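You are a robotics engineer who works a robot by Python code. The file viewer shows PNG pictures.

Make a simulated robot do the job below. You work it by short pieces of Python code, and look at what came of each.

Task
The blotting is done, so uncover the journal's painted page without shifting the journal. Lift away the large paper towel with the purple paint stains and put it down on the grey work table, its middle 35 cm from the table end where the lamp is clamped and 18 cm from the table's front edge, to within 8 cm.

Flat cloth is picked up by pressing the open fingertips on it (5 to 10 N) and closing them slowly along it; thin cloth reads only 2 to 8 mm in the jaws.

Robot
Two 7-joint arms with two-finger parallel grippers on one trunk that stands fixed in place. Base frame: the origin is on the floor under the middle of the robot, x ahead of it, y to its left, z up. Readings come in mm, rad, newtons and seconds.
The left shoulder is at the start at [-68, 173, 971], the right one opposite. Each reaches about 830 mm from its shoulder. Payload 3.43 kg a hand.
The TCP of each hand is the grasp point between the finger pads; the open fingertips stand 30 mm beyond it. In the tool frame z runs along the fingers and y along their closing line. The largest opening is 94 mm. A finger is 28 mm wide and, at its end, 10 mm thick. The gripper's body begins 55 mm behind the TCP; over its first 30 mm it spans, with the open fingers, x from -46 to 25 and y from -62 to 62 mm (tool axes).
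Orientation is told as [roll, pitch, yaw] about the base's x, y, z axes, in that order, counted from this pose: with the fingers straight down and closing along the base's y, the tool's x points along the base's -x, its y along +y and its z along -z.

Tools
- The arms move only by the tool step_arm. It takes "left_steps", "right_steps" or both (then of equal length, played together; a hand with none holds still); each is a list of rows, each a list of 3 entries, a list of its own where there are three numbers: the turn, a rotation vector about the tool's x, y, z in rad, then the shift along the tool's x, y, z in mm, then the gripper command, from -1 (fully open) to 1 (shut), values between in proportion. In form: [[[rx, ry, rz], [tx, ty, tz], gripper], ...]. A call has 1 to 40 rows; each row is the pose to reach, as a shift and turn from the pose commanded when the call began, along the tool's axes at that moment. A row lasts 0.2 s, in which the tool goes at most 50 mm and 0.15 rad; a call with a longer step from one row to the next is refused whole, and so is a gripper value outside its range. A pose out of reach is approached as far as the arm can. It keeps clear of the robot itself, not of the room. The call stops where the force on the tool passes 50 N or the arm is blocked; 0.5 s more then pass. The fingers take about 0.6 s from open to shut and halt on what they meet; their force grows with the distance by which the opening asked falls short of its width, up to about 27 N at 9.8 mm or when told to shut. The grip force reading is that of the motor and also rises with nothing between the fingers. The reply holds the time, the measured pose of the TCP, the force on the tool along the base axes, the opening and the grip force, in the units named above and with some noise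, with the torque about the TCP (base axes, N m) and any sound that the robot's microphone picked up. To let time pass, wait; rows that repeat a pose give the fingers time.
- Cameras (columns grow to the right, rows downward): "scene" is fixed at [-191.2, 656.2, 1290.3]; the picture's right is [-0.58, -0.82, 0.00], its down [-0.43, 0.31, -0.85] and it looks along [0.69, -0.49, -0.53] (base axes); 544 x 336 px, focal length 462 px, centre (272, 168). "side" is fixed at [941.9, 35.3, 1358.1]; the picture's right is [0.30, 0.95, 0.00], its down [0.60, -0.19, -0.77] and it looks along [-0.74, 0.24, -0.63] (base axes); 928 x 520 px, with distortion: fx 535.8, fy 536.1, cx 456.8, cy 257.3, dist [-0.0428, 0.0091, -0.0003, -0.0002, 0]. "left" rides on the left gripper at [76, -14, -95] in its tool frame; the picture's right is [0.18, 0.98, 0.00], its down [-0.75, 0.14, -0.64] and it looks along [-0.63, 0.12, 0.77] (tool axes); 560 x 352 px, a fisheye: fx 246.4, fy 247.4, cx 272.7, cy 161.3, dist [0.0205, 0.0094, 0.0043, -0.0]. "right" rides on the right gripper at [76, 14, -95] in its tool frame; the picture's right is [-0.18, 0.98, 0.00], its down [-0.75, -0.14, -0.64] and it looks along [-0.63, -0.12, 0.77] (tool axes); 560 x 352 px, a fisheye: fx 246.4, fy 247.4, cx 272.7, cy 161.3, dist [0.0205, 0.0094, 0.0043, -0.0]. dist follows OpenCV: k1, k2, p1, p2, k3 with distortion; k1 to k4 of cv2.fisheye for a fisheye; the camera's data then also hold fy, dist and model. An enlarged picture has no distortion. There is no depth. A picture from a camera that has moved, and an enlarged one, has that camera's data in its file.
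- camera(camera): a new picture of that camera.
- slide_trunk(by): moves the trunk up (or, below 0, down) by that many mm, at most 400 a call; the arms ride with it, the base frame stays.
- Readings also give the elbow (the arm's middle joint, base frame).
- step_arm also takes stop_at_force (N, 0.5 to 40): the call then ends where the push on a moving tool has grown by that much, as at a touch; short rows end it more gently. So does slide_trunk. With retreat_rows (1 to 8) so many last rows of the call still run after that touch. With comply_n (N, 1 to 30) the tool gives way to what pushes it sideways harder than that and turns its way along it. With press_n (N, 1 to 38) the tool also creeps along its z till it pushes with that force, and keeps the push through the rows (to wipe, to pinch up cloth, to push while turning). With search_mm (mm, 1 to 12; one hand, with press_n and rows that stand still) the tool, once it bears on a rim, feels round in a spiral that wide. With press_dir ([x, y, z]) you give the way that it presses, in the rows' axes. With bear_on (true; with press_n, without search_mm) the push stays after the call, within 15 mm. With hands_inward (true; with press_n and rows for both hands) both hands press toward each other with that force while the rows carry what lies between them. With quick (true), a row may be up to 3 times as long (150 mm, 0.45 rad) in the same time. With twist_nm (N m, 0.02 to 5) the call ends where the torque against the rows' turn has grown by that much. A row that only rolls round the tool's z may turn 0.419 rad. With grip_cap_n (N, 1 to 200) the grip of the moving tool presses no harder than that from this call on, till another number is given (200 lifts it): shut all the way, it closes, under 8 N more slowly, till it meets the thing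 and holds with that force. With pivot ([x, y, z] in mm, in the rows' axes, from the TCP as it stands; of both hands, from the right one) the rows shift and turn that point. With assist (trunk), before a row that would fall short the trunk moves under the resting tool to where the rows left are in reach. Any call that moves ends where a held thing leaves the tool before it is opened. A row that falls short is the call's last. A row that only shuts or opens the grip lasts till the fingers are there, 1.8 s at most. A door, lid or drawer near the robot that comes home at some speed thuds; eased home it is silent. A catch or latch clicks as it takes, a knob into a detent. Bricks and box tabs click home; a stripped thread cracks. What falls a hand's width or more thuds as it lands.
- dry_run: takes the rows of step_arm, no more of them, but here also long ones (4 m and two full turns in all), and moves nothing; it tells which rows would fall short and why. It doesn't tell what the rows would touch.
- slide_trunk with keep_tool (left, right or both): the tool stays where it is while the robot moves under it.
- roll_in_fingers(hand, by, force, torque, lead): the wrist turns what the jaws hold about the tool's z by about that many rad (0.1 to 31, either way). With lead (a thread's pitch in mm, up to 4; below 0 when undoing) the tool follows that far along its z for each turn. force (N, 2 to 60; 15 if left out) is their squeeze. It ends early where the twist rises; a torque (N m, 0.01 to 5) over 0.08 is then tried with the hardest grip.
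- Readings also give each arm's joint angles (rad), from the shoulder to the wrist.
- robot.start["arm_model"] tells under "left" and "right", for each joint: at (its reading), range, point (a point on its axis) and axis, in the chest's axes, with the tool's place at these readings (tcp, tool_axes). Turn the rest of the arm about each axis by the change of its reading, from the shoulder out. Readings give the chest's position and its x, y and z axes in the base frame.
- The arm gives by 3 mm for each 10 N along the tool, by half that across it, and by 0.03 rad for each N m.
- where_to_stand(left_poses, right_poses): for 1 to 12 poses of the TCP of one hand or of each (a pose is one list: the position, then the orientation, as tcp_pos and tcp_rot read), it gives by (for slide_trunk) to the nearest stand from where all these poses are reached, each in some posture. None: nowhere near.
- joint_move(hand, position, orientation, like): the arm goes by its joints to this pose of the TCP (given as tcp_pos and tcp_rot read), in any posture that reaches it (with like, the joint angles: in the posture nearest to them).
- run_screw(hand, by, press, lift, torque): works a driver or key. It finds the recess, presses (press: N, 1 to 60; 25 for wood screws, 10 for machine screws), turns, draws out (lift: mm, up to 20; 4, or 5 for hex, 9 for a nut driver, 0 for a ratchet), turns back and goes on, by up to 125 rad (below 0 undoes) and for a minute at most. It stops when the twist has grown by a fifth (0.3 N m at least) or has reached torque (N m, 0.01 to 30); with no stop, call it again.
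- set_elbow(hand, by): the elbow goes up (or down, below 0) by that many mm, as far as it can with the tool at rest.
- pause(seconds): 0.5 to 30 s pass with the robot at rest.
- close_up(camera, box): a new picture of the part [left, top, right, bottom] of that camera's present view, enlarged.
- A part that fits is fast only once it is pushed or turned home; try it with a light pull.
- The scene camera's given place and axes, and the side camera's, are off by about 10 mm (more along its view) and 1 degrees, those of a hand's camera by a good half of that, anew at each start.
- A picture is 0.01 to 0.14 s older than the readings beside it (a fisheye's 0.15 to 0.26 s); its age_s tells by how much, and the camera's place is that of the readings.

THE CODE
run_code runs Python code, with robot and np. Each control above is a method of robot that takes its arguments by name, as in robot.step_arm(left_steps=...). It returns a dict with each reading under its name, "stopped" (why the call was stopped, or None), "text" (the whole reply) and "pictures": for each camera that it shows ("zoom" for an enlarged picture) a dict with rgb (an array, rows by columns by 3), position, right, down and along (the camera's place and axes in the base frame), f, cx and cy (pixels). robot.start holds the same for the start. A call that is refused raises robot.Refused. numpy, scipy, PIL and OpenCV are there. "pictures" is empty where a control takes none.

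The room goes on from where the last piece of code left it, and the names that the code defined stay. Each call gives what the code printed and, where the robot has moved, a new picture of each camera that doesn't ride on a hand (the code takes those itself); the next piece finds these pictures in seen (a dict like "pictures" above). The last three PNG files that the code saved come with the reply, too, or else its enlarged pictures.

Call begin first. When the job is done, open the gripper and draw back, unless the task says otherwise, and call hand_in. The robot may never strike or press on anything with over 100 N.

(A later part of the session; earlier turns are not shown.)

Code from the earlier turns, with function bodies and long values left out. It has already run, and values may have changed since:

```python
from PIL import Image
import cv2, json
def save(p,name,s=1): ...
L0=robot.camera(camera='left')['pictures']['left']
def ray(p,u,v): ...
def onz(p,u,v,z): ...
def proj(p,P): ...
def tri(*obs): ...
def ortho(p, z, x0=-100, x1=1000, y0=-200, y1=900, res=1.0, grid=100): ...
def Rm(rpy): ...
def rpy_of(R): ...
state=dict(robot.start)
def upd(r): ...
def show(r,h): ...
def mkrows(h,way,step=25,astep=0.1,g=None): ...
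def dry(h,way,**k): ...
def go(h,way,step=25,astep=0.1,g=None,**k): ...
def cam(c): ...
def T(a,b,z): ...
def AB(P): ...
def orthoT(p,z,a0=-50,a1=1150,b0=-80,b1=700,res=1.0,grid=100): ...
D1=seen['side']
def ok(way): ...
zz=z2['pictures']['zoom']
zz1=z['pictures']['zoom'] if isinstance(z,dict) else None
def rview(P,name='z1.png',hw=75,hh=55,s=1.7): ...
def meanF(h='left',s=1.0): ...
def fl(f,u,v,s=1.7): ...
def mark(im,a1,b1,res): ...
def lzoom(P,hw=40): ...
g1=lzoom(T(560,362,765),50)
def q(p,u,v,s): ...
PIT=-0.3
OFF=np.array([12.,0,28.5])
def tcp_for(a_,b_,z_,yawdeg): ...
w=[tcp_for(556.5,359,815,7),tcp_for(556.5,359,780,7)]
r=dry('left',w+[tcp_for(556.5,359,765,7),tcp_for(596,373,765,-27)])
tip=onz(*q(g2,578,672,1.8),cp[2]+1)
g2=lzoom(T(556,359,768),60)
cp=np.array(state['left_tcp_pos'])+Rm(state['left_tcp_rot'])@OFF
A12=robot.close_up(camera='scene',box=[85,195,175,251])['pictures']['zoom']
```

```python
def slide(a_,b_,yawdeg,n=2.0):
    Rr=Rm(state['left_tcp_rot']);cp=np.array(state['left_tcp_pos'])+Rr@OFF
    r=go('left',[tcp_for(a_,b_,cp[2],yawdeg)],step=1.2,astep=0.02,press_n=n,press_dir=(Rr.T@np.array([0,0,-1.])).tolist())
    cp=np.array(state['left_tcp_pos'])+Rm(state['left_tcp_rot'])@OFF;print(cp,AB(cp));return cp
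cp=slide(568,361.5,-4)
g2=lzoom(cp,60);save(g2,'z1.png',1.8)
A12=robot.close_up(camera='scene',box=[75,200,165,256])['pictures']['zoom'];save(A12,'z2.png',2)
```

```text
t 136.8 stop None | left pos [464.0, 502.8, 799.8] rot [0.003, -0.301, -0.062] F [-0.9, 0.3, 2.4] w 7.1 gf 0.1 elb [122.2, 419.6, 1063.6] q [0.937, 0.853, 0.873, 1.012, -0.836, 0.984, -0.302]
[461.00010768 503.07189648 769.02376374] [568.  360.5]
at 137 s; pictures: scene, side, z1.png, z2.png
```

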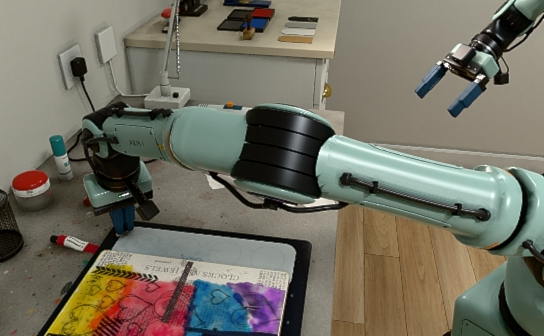

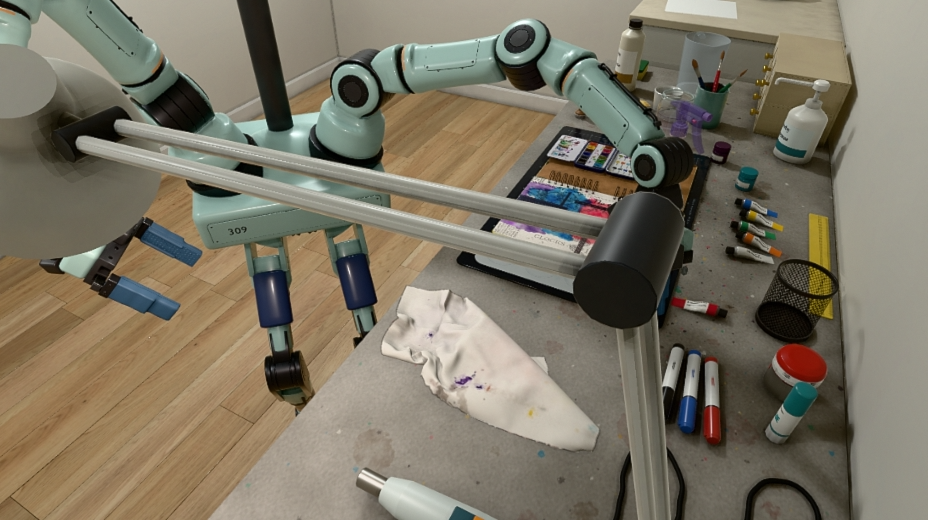

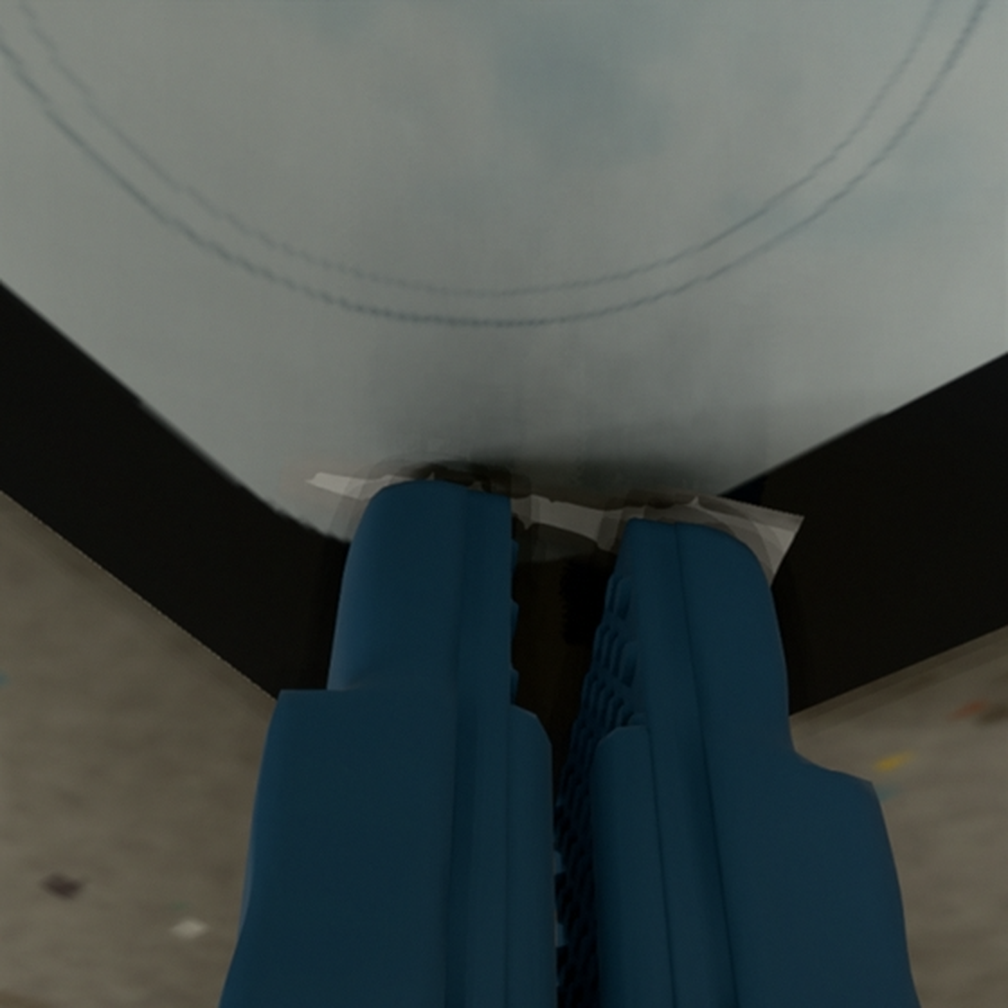

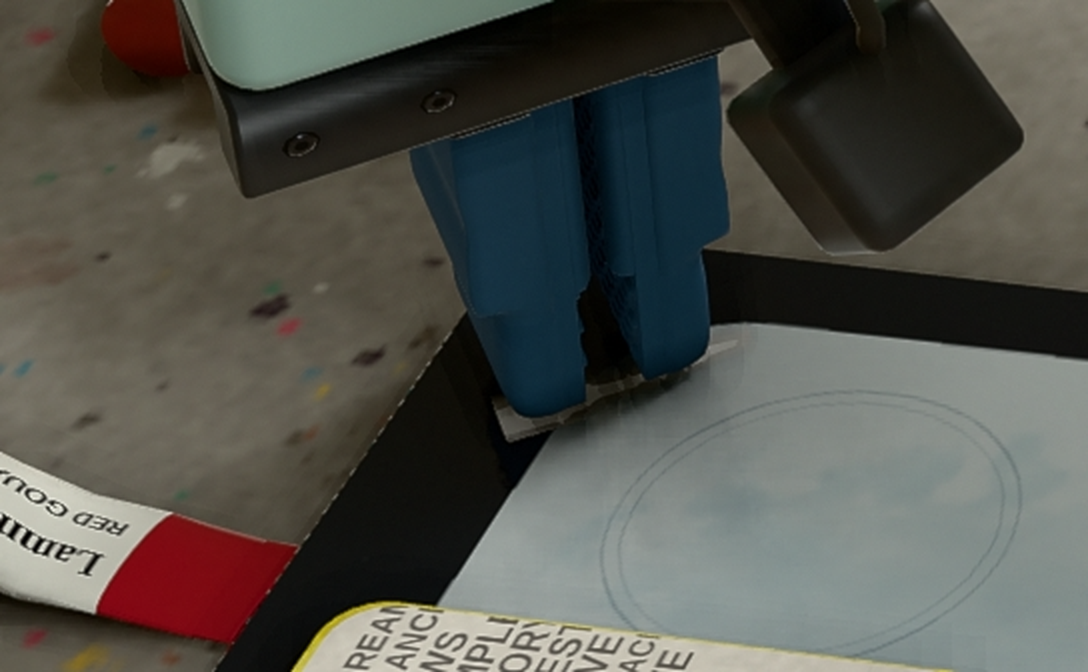

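```python
cp=slide(594.5,369.5,-26)
a_,b_=AB(cp)
go('left',[tcp_for(a_,b_,785,-26)],step=2)
go('left',[tcp_for(a_-10,b_-10,830,-20)],step=6)
A13=robot.close_up(camera='scene',box=[75,205,165,261])['pictures']['zoom']
g3=lzoom(T(595,372,768),50)
o1=orthoT(zz,767.5,a0=520,a1=640,b0=320,b1=420,res=0.2,grid=20);o2=orthoT(A13,767.5,a0=520,a1=640,b0=320,b1=420,res=0.2,grid=20)
o4=orthoT(L0,767,a0=520,a1=640,b0=320,b1=420,res=0.2,grid=20);o5=orthoT(g3,767,a0=520,a1=640,b0=320,b1=420,res=0.2,grid=20)
Image.fromarray(np.vstack([np.hstack([o1,o2]),np.hstack([o4,o5])])).save('z1.png')
```

```text
t 142.7 stop None | left pos [451.0, 527.3, 800.0] rot [-0.002, -0.3, -0.455] F [0.0, -0.5, 0.3] w 7.0 gf 0.1 elb [125.2, 428.2, 1032.0] q [0.951, 0.956, 0.97, 0.78, -0.785, 1.185, -0.867]
[448.2426842  528.58552434 769.22672203] [595.  369.7]
t 144.7 stop None | left pos [451.6, 526.5, 813.9] rot [0.009, -0.303, -0.46] F [-0.6, -0.8, 0.2] w 7.0 gf 0.1 elb [123.5, 423.5, 1040.2] q [0.949, 0.93, 0.97, 0.782, -0.778, 1.197, -0.862]
t 147.0 stop None | left pos [451.4, 515.1, 861.9] rot [-0.002, -0.295, -0.351] F [0.8, -0.6, -0.6] w 7.0 gf 0.2 elb [118.5, 418.2, 1072.0] q [0.953, 0.817, 0.958, 0.862, -0.742, 1.213, -0.702]
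at 147 s; pictures: scene, side, z1.png
```

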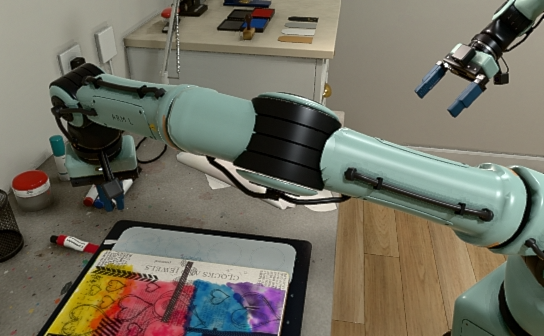

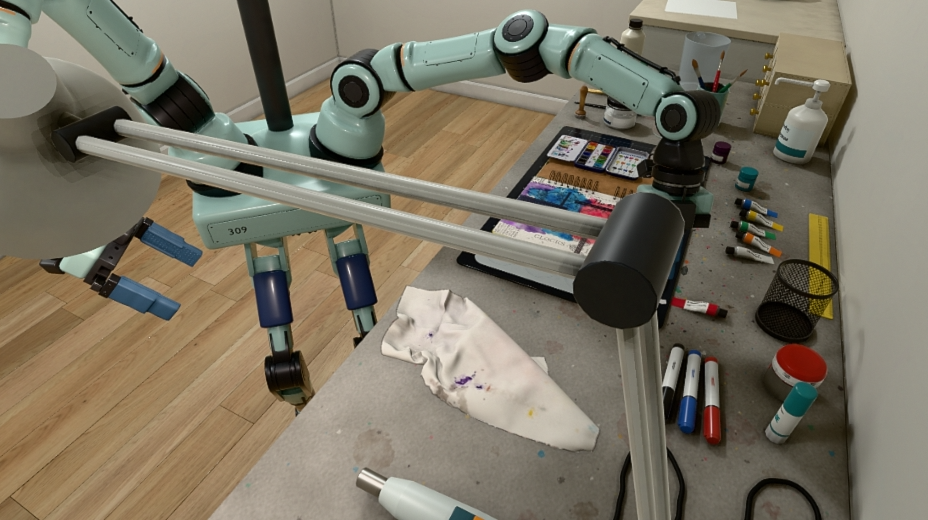

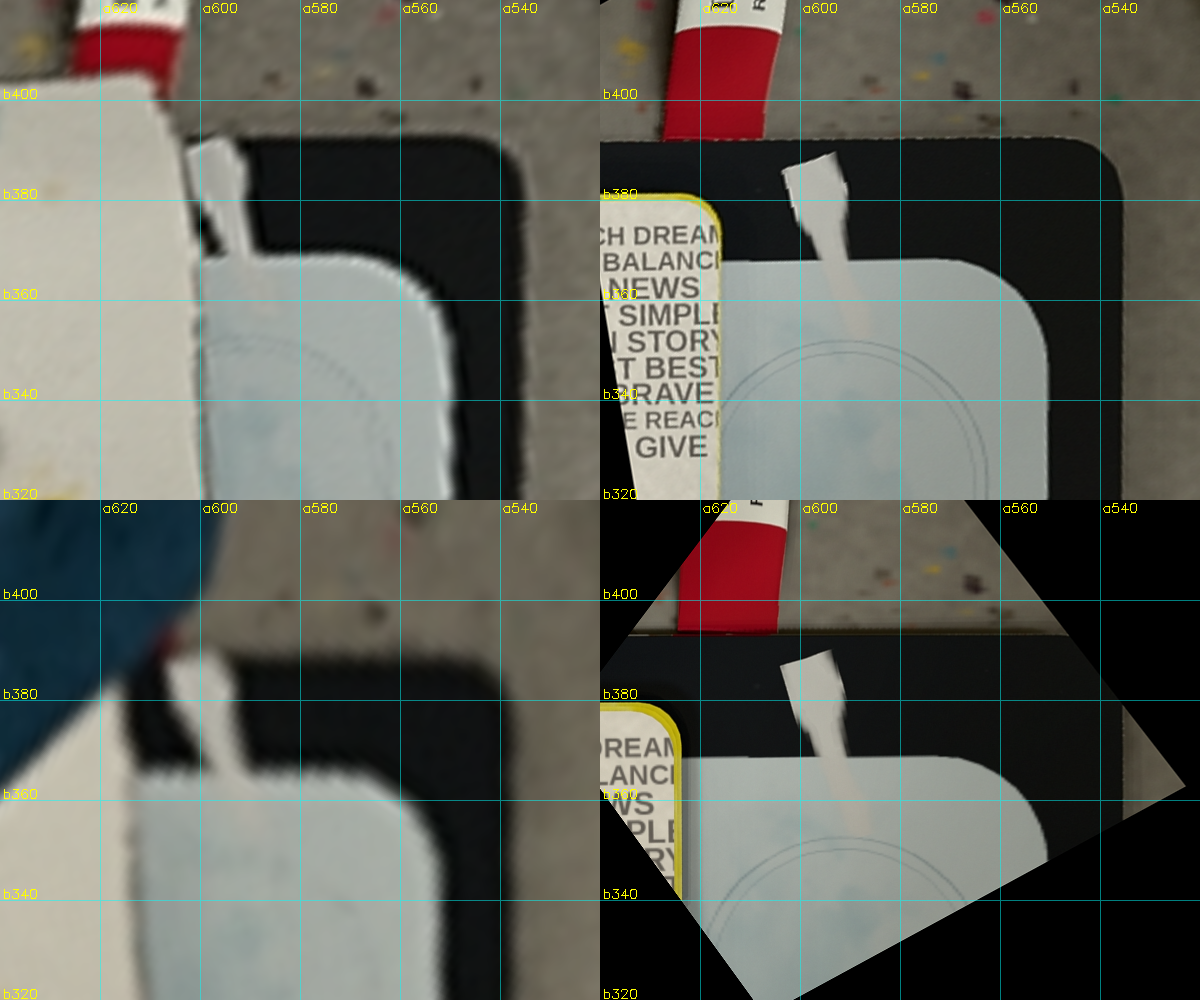

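```python
w=[(T(580,300,940),(0,-0.2,-0.1)),((270,390,1000),(0,0,0)),((200,330,1030),(0,0,0))]
r=dry('left',w)
if 'every row' in r['text']: go('left',w,step=15,astep=0.05,g=-1)
w=[((290,-200,980),(0,-0.2,0.7))]
r=dry('right',w)
if 'every row' in r['text']: go('right',w,step=15,astep=0.06,g=-1)
robot.pause(seconds=3)
zend=robot.close_up(camera='side',box=[440,100,760,340])['pictures']['zoom']
Image.fromarray(np.vstack([zz1['rgb'],zend['rgb']])).save('z1.png')
DE=cam('side');SE=cam('scene')
dif=np.abs(DE['rgb'].astype(int)-D1['rgb'].astype(int)).max(2)
Image.fromarray(np.clip(dif*3,0,255).astype(np.uint8)).save('z2.png')
# sub-pixel shift of the journal's spiral / paint box region
g=lambda p,b: cv2.cvtColor(np.ascontiguousarray(p['rgb'][b[1]:b[3],b[0]:b[2]]),cv2.COLOR_RGB2GRAY).astype(np.float32)
print('spiral shift px',cv2.phaseCorrelate(g(zz1,(330,150,470,195)),g(zend,(330,150,470,195))))
print('far cover shift px',cv2.phaseCorrelate(g(zz1,(560,110,700,195)),g(zend,(560,110,700,195))))
# towel middle from its outline
o=orthoT(DE,772,a0=200,a1=510,b0=-10,b1=380,res=1,grid=0)
poly=np.array([(405,287),(447,290),(480,310),(545,357),(548,375),(599,427),(592,450),(560,449),(500,427),(445,403),(422,377),(423,363),(382,351),(397,318)],float)
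pa=np.array([AB(onz(DE,u,v,772)) for u,v in poly],np.float32);M=cv2.moments(pa);print('towel outline centroid a,b',M['m10']/M['m00'],M['m01']/M['m00'],'bbox',pa.min(0),pa.max(0))
Image.fromarray(mark(orthoT(SE,770,a0=-30,a1=800,b0=-50,b1=650,res=0.8),800,650,0.8)).save('z3.png')
```

```text
every row is in reach
t 152.7 stop None | left pos [199.3, 327.8, 1031.0] rot [0.0, -0.001, -0.001] F [-0.9, -0.4, -0.1] w 93.9 gf 0.0 elb [-35.9, 146.5, 1293.4] q [1.267, -0.513, 0.656, 1.965, 0.129, 1.25, -0.674]
every row is in reach
t 156.3 stop None | right pos [291.7, -201.1, 979.2] rot [-0.003, -0.203, 0.698] F [0.4, 1.1, 0.1] w 93.9 gf 0.0 elb [-17.0, -308.5, 1264.8] q [-0.794, -0.14, -0.595, 2.018, -0.41, 0.995, -0.391]
spiral shift px ((-0.1078019065132878, 0.3205547462564553), 0.7673931114467574)
far cover shift px ((0.03486715792007544, 0.01194486810396711), 0.9699886248435503)
towel outline centroid a,b 349.06939206269743 166.85413559059137 bbox [262.5   0.5] [455.5 353.6]
at 159 s; pictures: scene, side, z1.png, z2.png, z3.png
```

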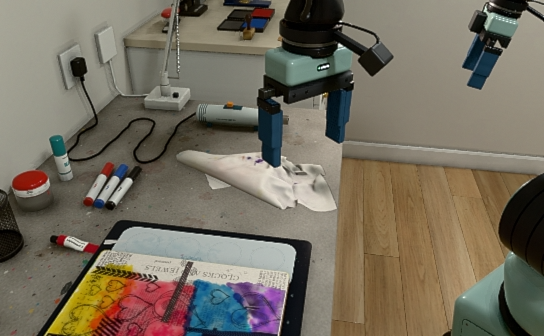

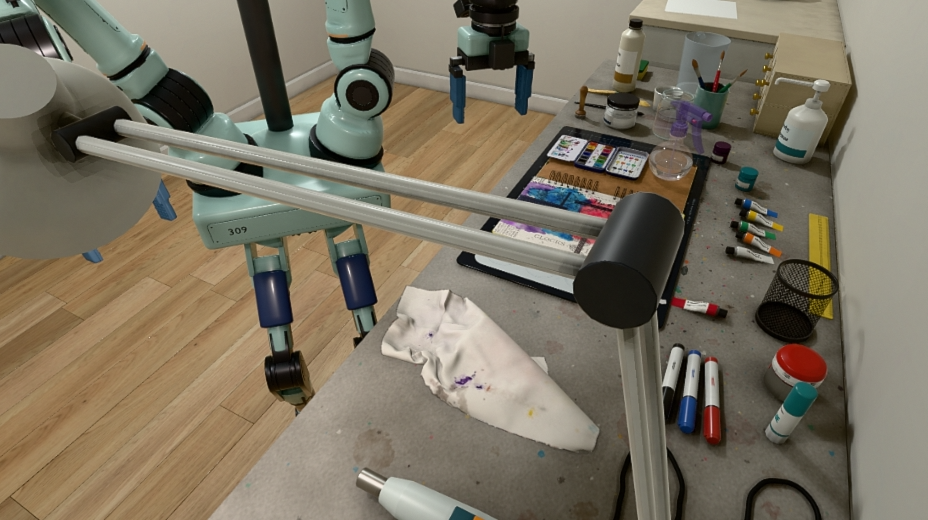

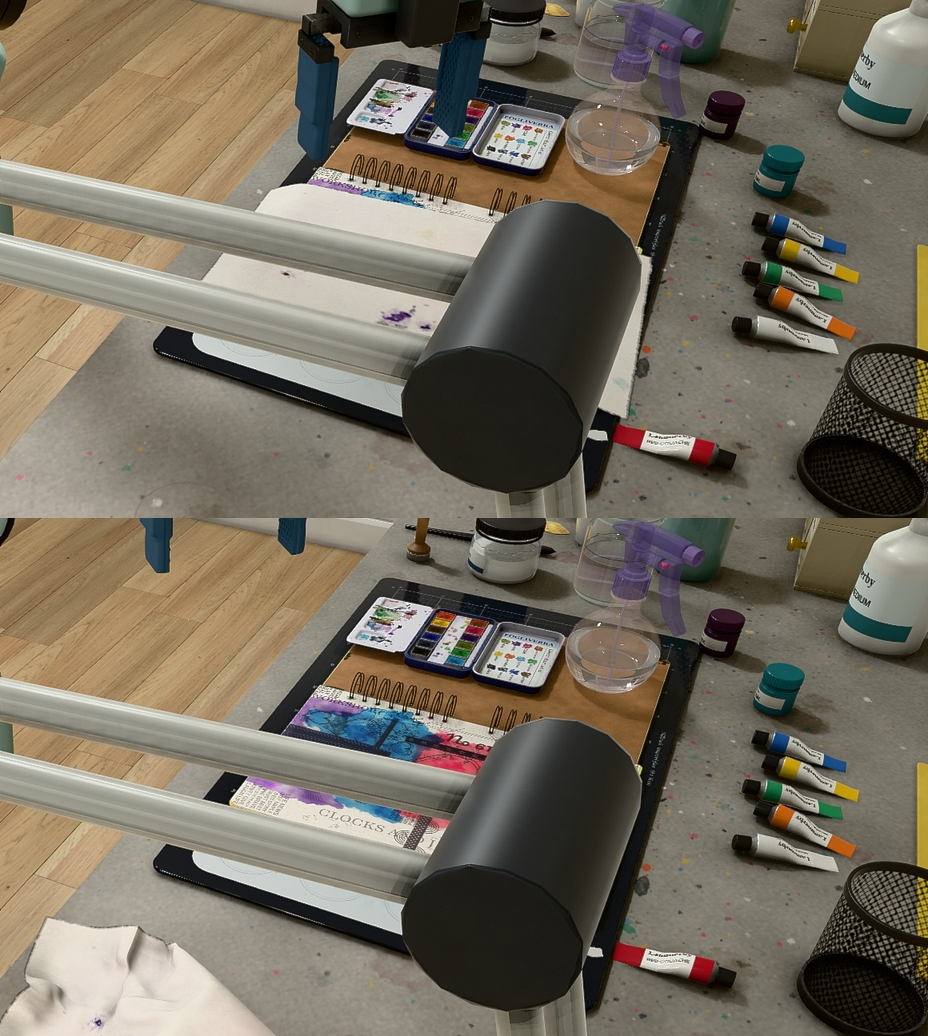

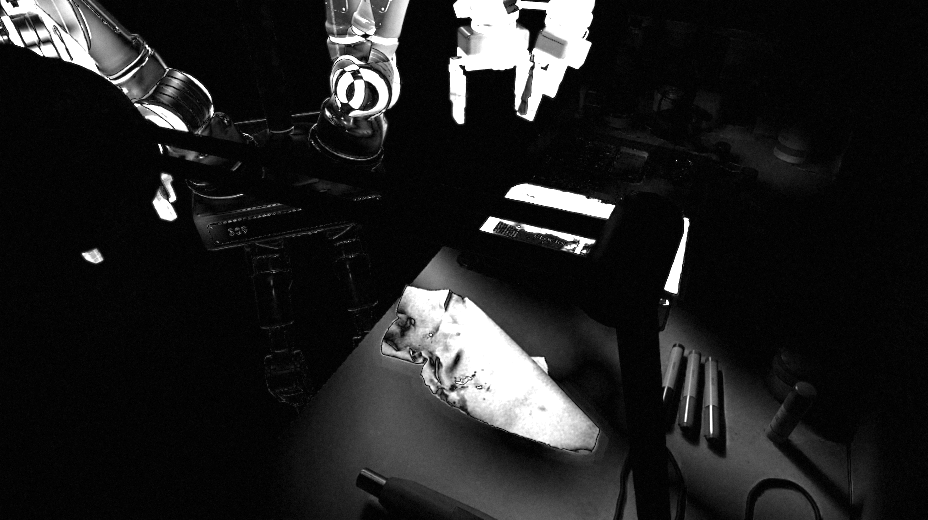

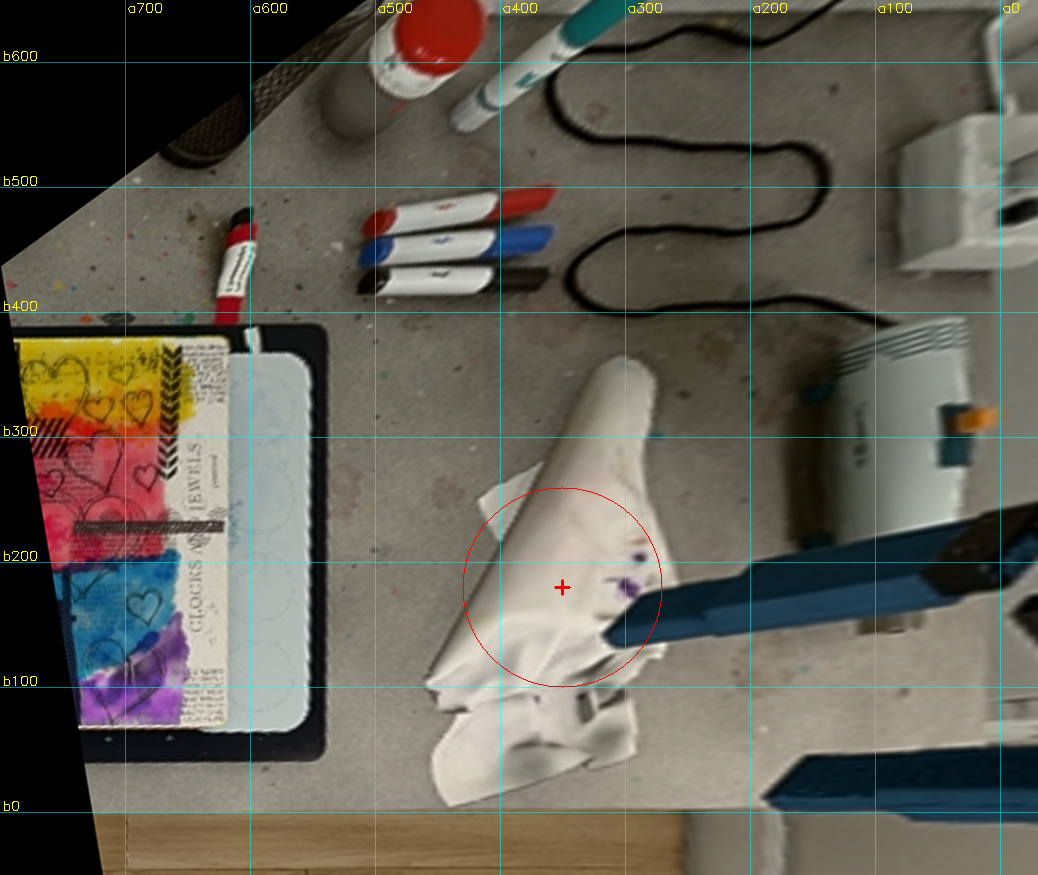

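Request:
hand_in()

```text
Handed in.
```

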